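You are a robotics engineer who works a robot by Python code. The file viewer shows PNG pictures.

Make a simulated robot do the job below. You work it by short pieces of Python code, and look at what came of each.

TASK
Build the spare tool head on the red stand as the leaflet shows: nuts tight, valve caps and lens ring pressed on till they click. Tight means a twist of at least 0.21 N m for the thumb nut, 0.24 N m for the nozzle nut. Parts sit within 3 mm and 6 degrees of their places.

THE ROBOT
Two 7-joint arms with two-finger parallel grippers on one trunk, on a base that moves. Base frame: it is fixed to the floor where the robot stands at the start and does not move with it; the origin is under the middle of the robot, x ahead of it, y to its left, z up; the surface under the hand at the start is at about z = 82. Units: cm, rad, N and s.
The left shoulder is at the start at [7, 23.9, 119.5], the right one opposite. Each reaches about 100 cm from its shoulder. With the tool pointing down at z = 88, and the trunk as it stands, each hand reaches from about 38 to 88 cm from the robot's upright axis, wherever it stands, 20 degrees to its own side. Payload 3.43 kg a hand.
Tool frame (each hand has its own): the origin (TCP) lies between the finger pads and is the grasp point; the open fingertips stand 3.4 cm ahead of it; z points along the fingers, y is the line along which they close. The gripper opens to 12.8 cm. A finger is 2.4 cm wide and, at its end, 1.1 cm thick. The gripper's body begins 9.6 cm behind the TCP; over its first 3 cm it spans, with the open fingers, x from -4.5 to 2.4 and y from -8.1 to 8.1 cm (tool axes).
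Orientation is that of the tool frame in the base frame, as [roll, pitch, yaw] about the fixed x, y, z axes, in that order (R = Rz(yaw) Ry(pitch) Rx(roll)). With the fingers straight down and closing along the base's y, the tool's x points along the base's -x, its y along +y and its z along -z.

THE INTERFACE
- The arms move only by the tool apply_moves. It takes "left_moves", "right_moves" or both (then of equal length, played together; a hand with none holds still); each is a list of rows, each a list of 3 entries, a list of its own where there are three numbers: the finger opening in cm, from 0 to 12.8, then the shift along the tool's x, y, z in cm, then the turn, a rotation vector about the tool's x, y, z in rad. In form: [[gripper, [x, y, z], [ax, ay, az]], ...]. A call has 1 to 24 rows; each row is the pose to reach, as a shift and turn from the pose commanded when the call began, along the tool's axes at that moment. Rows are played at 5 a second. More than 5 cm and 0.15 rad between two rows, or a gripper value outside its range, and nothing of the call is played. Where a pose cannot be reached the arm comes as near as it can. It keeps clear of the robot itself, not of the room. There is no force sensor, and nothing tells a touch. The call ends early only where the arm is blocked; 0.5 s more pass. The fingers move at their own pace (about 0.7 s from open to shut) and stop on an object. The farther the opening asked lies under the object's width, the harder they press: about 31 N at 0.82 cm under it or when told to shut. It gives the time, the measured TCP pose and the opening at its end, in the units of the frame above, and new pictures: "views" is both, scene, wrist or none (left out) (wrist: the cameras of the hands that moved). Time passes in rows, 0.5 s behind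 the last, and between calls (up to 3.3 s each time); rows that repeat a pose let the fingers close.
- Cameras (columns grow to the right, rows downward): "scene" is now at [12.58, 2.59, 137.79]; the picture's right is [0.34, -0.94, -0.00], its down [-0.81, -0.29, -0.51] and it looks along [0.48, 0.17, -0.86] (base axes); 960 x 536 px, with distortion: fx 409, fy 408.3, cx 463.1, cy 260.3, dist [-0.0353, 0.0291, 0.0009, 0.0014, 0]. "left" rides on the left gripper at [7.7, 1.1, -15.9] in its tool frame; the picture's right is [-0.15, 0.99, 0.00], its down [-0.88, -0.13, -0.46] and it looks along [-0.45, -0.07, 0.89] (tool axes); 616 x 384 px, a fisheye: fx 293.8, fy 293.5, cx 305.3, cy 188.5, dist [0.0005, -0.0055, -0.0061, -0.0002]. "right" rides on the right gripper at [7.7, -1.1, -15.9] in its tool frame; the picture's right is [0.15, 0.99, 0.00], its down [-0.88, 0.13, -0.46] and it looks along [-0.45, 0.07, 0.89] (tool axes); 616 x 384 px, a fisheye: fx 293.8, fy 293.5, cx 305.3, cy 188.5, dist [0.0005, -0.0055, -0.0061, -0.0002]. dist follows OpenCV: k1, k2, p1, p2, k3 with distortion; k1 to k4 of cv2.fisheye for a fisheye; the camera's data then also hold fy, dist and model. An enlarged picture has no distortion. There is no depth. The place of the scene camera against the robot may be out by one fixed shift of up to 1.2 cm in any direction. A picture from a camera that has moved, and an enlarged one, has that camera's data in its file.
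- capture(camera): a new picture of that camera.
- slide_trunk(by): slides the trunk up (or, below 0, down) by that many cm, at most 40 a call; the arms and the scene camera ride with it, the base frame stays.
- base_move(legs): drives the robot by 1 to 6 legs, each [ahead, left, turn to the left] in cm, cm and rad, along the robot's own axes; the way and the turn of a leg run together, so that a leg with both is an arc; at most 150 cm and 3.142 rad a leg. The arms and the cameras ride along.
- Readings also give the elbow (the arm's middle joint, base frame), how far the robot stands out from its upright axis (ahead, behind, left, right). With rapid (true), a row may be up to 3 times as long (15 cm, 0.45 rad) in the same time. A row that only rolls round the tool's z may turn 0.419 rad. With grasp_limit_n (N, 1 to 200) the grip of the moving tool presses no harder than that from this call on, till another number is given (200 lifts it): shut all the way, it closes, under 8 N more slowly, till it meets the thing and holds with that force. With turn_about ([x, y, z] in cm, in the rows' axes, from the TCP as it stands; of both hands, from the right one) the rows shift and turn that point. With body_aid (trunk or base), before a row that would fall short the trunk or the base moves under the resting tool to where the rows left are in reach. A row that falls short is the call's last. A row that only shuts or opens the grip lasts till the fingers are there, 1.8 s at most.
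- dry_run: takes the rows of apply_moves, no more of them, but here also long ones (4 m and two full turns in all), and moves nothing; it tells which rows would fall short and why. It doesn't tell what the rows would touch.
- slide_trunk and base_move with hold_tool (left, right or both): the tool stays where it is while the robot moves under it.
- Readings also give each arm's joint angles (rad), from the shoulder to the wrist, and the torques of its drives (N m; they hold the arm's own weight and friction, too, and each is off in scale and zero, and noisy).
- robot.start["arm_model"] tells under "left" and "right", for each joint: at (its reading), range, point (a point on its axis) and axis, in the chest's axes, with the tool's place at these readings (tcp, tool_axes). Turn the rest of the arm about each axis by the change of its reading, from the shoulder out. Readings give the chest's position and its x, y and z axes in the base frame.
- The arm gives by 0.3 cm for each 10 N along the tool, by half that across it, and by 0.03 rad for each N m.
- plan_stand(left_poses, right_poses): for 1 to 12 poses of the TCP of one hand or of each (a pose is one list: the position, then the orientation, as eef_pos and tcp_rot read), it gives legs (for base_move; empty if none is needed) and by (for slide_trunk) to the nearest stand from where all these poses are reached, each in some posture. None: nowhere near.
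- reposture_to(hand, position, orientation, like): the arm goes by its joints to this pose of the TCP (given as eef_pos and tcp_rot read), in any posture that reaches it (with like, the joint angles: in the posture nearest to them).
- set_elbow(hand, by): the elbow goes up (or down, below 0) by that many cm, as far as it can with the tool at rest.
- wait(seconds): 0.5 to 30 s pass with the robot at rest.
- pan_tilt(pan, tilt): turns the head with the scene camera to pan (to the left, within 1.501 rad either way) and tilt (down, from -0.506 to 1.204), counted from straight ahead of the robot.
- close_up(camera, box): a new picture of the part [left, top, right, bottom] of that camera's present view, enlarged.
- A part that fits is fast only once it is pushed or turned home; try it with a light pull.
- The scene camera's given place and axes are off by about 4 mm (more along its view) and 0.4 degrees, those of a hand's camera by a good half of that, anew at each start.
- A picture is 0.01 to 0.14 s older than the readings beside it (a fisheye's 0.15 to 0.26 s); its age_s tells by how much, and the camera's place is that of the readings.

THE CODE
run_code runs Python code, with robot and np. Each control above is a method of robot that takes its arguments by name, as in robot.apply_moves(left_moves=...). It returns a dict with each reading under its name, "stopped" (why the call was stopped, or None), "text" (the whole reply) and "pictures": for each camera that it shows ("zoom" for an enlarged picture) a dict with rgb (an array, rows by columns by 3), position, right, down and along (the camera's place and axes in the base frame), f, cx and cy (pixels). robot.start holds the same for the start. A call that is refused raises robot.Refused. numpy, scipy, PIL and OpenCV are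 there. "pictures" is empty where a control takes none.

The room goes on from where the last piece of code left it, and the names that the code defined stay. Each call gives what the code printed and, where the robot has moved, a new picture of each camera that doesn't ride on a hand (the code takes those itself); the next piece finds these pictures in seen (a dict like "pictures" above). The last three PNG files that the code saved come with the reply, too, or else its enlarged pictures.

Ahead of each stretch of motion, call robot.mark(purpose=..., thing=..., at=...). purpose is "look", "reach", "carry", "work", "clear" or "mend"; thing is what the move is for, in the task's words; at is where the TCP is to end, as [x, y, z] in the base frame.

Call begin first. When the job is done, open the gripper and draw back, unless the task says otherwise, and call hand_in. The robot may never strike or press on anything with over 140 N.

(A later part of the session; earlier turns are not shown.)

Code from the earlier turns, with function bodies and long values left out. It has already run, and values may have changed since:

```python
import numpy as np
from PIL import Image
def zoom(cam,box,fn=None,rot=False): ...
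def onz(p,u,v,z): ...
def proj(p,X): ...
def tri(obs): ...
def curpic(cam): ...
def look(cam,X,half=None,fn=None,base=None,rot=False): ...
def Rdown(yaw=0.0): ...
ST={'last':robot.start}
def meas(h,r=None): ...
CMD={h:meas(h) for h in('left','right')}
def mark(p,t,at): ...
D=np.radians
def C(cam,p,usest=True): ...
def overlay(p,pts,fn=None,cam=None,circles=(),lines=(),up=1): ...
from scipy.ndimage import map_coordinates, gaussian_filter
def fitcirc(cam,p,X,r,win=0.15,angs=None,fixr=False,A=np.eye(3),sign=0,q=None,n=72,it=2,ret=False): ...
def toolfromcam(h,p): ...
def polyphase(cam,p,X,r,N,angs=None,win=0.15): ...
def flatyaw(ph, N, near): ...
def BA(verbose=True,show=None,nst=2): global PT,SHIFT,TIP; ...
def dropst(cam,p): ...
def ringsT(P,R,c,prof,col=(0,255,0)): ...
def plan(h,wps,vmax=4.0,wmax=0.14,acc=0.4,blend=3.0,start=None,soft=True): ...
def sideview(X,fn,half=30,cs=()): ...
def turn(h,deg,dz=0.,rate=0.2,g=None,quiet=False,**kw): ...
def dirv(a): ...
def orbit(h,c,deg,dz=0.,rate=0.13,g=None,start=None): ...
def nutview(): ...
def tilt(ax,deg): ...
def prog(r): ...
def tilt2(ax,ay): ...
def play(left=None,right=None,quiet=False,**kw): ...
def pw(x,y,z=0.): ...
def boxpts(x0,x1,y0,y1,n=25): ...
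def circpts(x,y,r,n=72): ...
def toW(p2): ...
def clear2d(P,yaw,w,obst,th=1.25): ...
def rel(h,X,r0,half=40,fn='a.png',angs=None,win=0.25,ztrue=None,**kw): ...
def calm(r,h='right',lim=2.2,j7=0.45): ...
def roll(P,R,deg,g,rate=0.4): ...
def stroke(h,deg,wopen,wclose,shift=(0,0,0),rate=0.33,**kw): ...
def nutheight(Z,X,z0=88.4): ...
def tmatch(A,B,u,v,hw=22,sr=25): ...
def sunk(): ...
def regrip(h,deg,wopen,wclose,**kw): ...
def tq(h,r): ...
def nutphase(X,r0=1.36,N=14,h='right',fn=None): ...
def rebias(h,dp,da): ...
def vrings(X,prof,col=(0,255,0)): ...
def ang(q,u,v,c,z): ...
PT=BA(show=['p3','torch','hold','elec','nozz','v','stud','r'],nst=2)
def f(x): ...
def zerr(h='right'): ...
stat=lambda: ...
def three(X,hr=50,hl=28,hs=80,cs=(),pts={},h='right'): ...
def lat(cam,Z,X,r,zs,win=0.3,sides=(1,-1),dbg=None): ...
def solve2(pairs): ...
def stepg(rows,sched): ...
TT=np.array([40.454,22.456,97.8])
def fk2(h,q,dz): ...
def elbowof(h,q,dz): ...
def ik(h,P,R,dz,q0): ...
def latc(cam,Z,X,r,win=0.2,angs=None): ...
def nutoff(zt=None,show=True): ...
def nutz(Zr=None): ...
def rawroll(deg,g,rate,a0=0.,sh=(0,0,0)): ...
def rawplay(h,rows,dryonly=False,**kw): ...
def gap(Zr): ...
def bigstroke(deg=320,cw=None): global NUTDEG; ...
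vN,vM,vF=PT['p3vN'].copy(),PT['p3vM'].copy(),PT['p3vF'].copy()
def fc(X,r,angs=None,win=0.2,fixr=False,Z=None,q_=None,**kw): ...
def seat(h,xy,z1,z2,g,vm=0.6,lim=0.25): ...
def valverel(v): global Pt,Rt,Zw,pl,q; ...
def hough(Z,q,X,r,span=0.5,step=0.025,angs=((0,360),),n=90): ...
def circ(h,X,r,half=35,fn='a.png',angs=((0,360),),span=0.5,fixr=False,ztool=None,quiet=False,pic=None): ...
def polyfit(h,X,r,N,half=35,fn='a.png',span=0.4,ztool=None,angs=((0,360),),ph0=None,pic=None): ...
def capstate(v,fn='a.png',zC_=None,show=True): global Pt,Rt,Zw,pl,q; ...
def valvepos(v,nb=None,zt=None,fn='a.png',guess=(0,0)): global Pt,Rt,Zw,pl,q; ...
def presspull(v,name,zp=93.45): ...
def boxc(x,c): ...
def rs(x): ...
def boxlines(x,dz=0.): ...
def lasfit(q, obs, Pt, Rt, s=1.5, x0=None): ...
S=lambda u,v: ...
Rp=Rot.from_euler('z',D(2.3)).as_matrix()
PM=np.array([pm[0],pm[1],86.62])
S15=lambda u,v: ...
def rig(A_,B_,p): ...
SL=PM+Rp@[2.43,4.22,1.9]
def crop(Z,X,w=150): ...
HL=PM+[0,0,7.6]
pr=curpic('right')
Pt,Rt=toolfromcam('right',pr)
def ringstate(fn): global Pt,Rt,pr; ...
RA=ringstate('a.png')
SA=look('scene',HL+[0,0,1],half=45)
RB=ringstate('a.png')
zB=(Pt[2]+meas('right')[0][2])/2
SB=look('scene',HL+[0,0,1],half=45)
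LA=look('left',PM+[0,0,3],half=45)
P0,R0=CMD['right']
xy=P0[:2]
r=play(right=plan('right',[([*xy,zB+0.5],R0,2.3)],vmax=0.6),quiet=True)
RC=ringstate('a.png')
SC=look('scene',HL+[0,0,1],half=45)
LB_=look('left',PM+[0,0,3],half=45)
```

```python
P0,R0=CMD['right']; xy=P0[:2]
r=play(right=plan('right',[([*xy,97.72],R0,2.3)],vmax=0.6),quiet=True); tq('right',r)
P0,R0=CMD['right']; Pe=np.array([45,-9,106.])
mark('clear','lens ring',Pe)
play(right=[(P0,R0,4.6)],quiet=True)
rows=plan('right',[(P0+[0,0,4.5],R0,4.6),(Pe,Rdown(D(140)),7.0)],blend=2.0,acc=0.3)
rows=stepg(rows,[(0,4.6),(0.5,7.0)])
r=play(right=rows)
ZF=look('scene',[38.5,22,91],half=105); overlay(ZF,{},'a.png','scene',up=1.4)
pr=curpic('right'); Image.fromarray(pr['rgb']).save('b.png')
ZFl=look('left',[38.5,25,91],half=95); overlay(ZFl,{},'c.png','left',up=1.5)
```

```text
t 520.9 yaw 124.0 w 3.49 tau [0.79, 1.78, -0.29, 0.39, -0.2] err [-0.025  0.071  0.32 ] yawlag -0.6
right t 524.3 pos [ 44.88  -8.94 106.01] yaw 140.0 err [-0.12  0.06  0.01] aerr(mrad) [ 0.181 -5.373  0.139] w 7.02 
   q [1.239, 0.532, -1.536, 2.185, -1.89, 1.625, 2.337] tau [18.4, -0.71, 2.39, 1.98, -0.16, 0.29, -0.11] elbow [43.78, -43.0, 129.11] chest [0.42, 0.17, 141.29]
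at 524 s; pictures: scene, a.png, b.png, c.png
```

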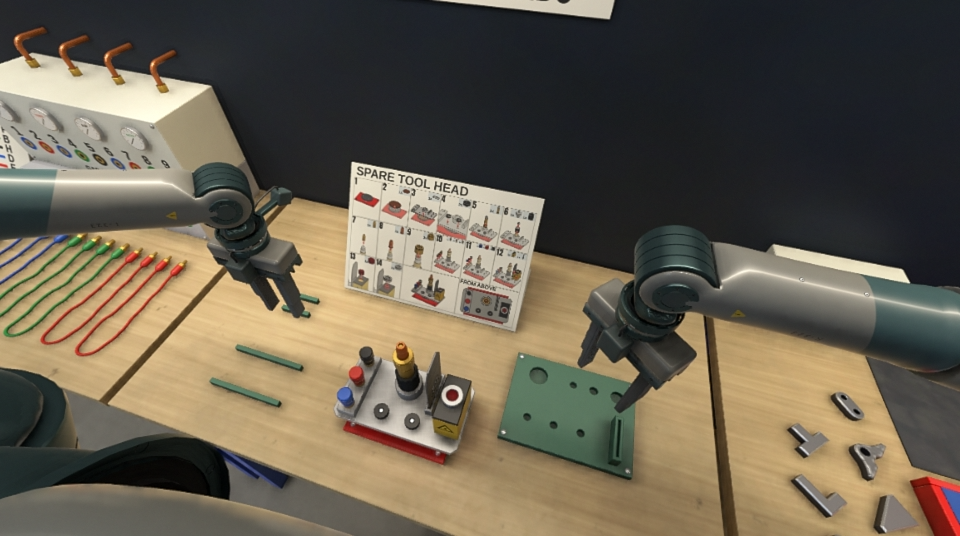

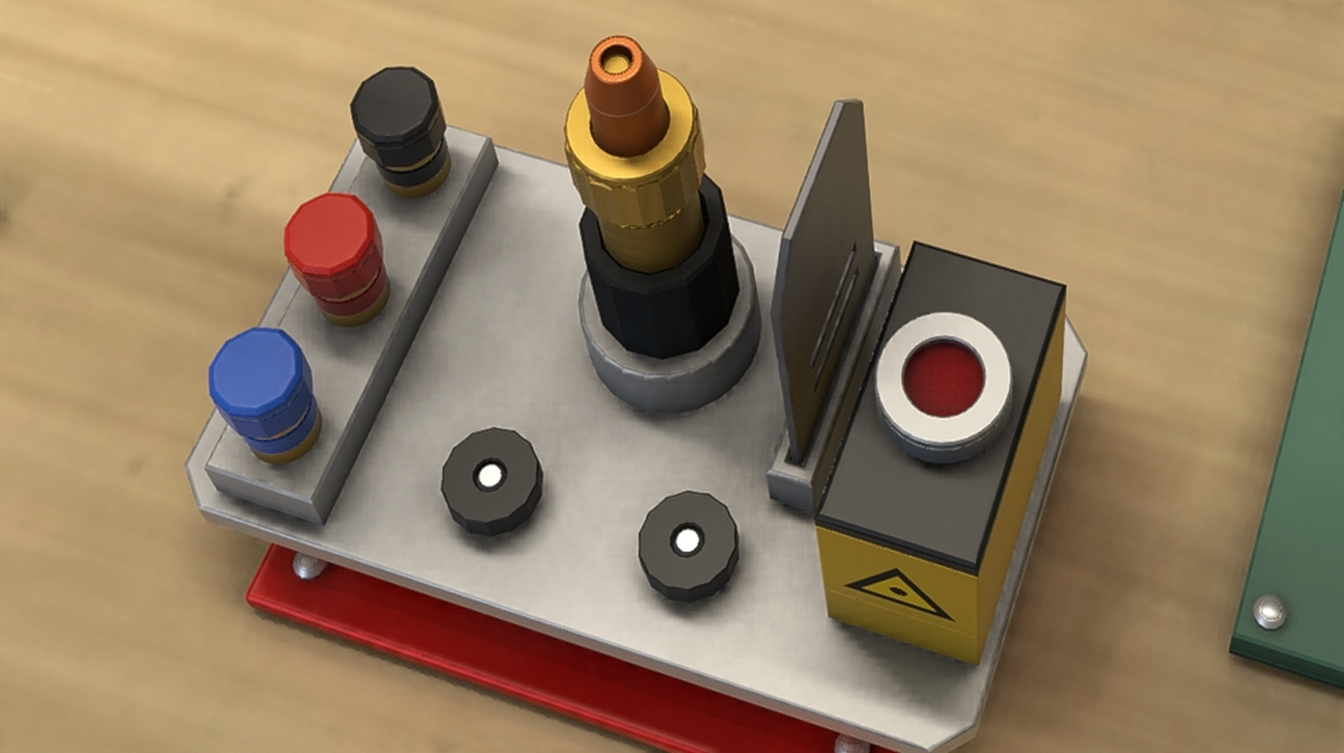

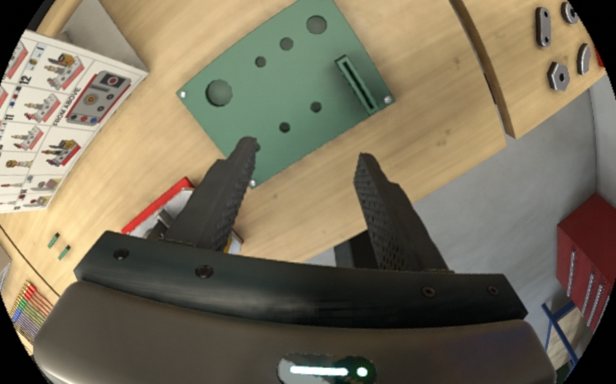

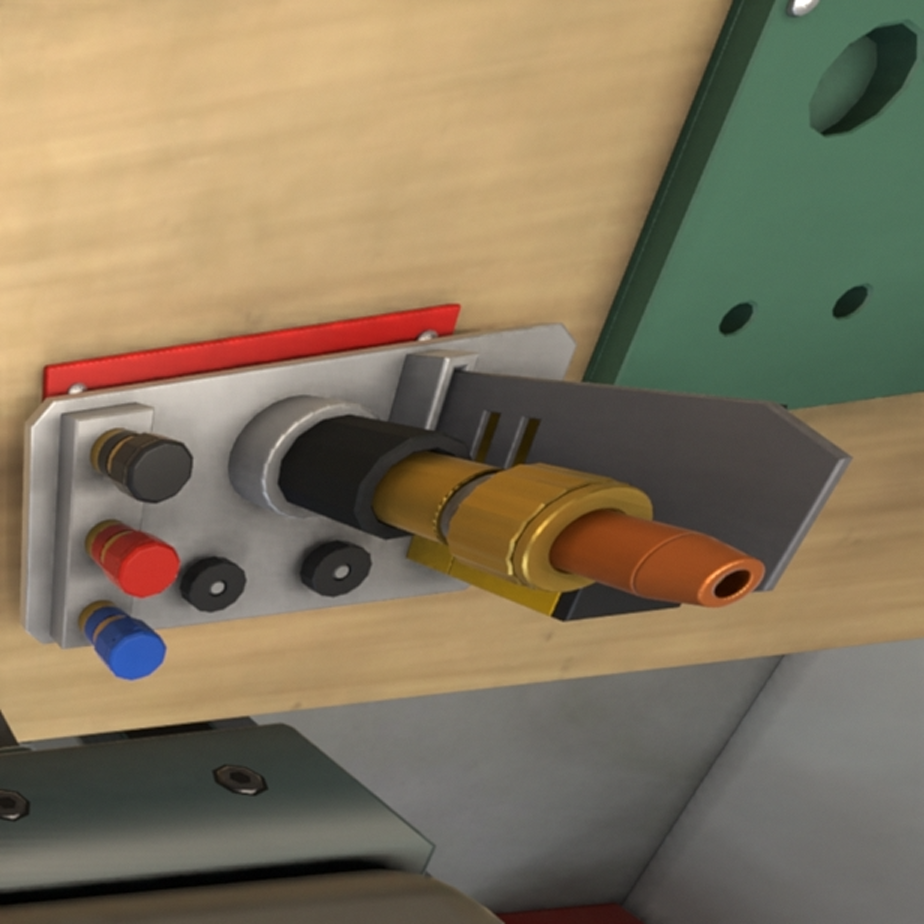

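```python
qs=C('scene',ZF); ql=C('left',ZFl)
s14=lambda u,v:((u+0.5)/1.4-0.5,(v+0.5)/1.4-0.5)
def both(a,b): return tri([(qs,*s14(*a)),(ql,*S15(*b))])
ref,_=both((489,475),(214,586)); ref2,_=both((687,539),(341,572)); sh=(ref-PT['studL']+ref2-PT['studR'])/2; print('shift',sh)
for n,a,b,nom in [('blue cap',(259,369),(137,655),[*vN[:2],92.3]),('red cap',(330,233),(151,570),[*vM[:2],92.3]),('black cap',(395,103),(163,473),[*vF[:2],92.3]),('nozzle',(616,59),(734,582),[*TT[:2],102.65]),('shield top F',(850,101),(843,455),SL+Rp@[2.0,0,11.65]),('shield top N',(786,237),(767,589),SL+Rp@[-2.0,0,11.65])]:
    X,e=both(a,b); print(n,np.round(X-sh,2),'off',np.round(X-sh-nom,2),e)
Zr_=look('scene',HL+[0,0,0.5],half=35); c=fitcirc('scene',Zr_,HL+[0,0,1.37],1.72,win=0.15); print('ring',c[0]-HL,c[1:])
print('laser foot corners',[np.round(Rp.T@(onz(qs,*s14(*uv),86.62)-PM),2) for uv in [(829,617),(978,662)]])
Zsl=look('scene',[TT[0],TT[1],92],half=35); overlay(Zsl,{},'b.png','scene',circles=vrings(TT,[(89.03,2.6),(93.5,2.1)]))
Z=zoom('scene',[402,268,458,312]); Image.fromarray(Z['rgb']).save('a.png')
Image.fromarray(np.vstack([robot.start['pictures']['scene']['rgb'] if 'pictures' in robot.start else seen['scene']['rgb'],seen['scene']['rgb']])).save('c.png')
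```

```text
shift [ 0.058 -0.023  0.082]
blue cap [33.39 31.08 92.34] off [ 0.03 -0.08  0.04] [0.033, 0.033]
red cap [37.57 31.18 92.43] off [-0.02 -0.18  0.13] [0.082, 0.082]
black cap [41.76 31.39 92.54] off [ 0.02 -0.12  0.24] [0.065, 0.065]
nozzle [ 40.43  22.43 102.69] off [-0.03 -0.03  0.04] [0.085, 0.085]
shield top F [42.56 17.14 99.94] off [-0.02 -0.2  -0.23] [0.039, 0.039]
shield top N [ 38.52  17.17 100.07] off [-0.07 -0.01 -0.1 ] [0.058, 0.058]
ring [-0.051 -0.025  1.37 ] (np.float64(1.7348568829587727), 0.004360104548320369)
laser foot corners [array([-3.99,  2.16,  0.  ]), array([-3.9 , -2.16,  0.  ])]
at 524 s; pictures: b.png, a.png, c.png
```

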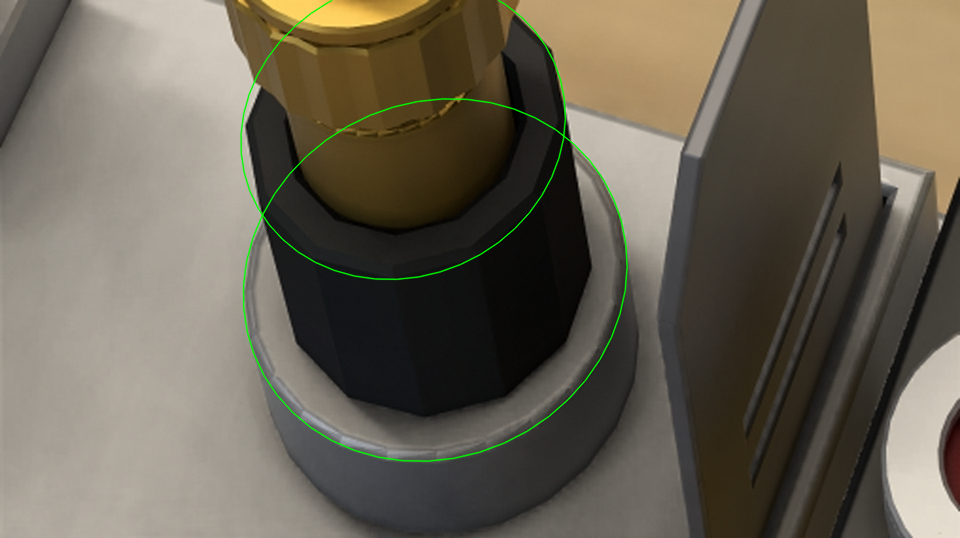

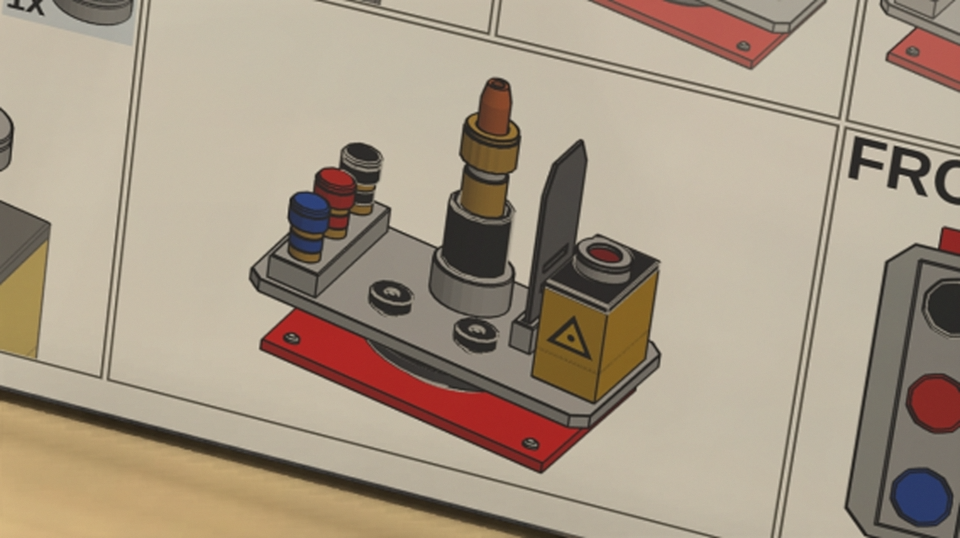

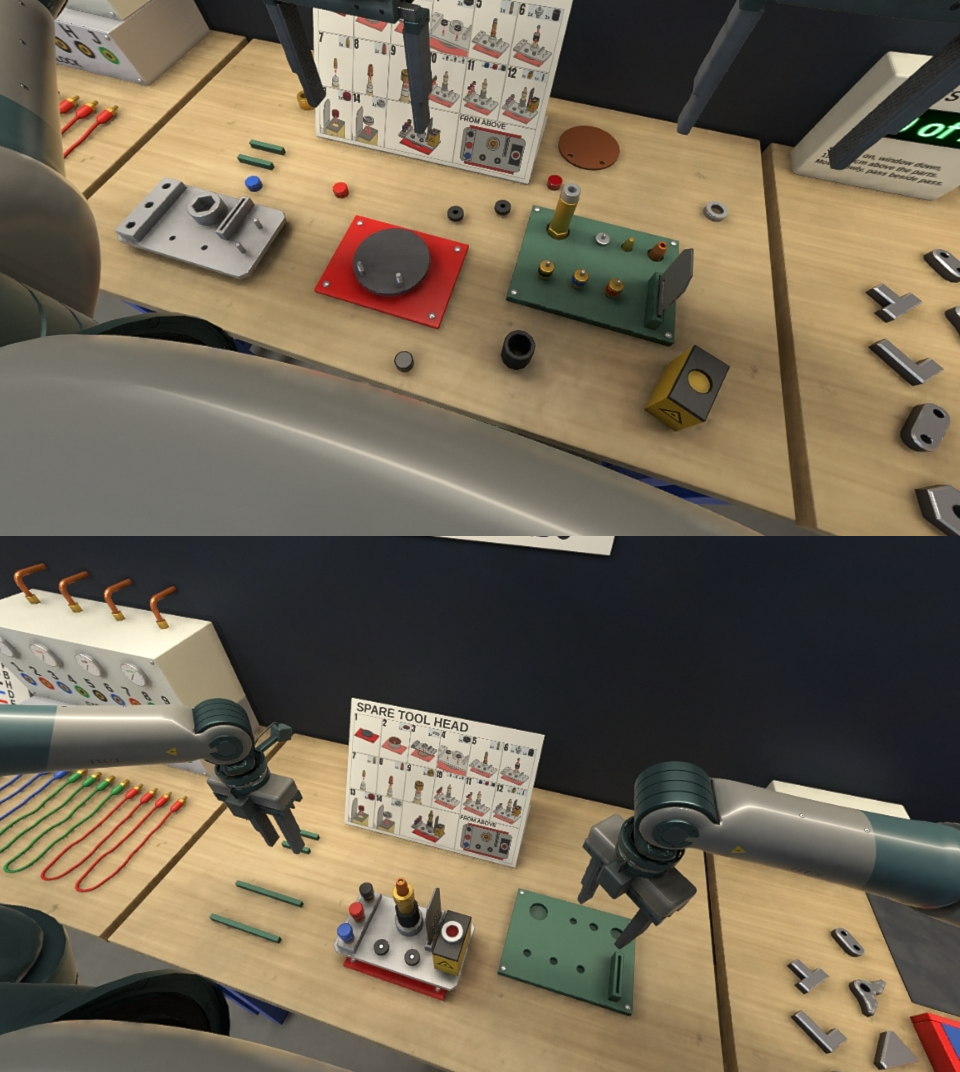

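```python
Zv=look('left',[37.6,31.35,90.3],half=42); qv=C('left',Zv)
Zs2=look('scene',[37.6,31.35,90.3],half=50); qs2=C('scene',Zs2)
def polyZ(Z,q,X,r=1.14,N=10,span=0.35):
    im=gaussian_filter(np.sqrt(Z['rgb'].astype(float)),(0.8,0.8,0)); t=np.radians(np.arange(0,360,4.)); U=np.stack([np.cos(t),np.sin(t),0*t],1); s_=2*np.pi/N
    g=np.arange(-span,span+1e-6,0.025); O=np.array([[a,b,0] for a in g for b in g])+X; best=(0,)
    for ph in np.arange(0,s_,D(4)):
        rr=r*np.cos(s_/2)/np.cos((t-ph)%s_-s_/2); v=[]
        for dr in(0.03,-0.03):
            uv=proj(q,(O[:,None,:]+((rr+dr)[:,None]*U)[None]).reshape(-1,3))
            v.append(np.stack([map_coordinates(im[...,c],[uv[:,1],uv[:,0]],order=1,mode='nearest') for c in range(3)],1).reshape(len(O),len(t),3))
        s=np.sqrt(np.linalg.norm(v[0]-v[1],axis=2)).mean(1)
        if s.max()>best[0]: best=(s.max(),O[s.argmax()],ph)
    return best[1]
cl=[];cs2=[]
for n,v in(('blue',vN),('red',vM),('black',vF)):
    X=np.array([v[0],v[1],92.35]); a=polyZ(Zv,qv,X); b=polyZ(Zs2,qs2,X)
    Y,e=tri([(qv,*proj(qv,a)[0]),(qs2,*proj(qs2,b)[0])]); print(n,np.round(Y,2),np.round(Y-sh-[v[0],v[1],92.3],2),e); cl.append((a,1.14)); cs2.append((b,1.14))
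overlay(Zv,{},'a.png','left',up=1.5); overlay(Zs2,{},'b.png','scene',circles=cs2)
```

```text
blue [33.4  31.03 92.59] [-0.02 -0.11  0.21] [0.118, 0.118]
red [37.58 31.2  92.63] [-0.07 -0.13  0.25] [0.054, 0.054]
black [41.74 31.41 92.49] [-0.06 -0.07  0.11] [0.155, 0.155]
at 524 s; pictures: a.png, b.png
```

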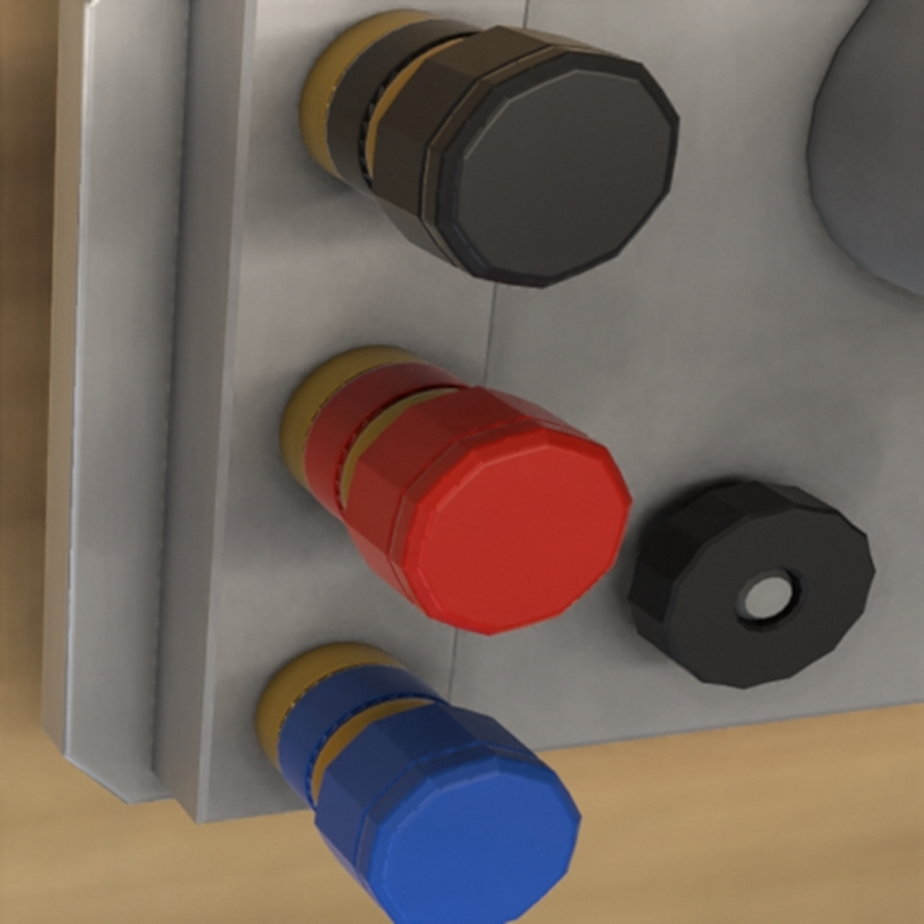

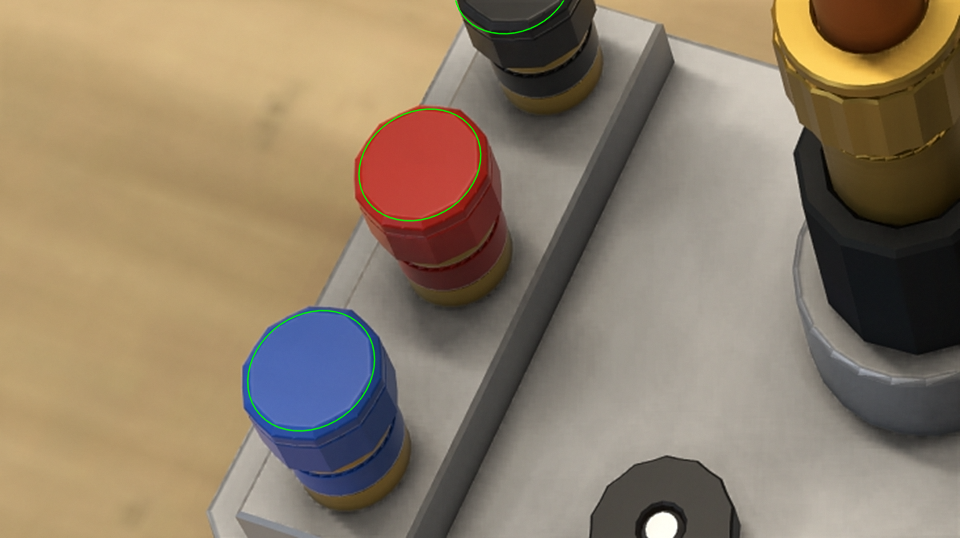

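```python
from PIL import Image
r = robot.capture(camera="scene")
p = r["pictures"]["scene"]
Image.fromarray(p["rgb"]).save("final_scene.png")
print(r["text"][:1500])
```

```text
taken
at 524 s; pictures: final_scene.png
```

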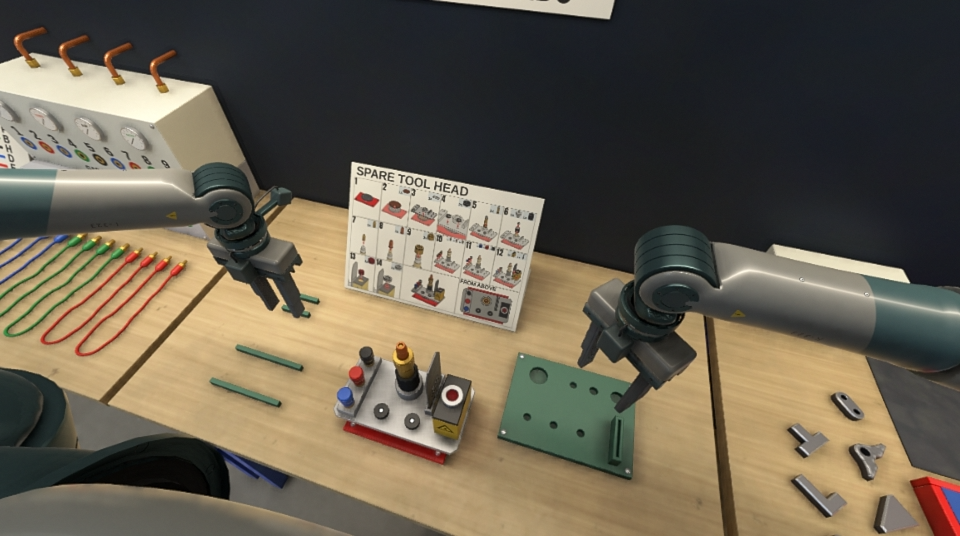

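Request:
hand_in()

```text
Handed in.
```

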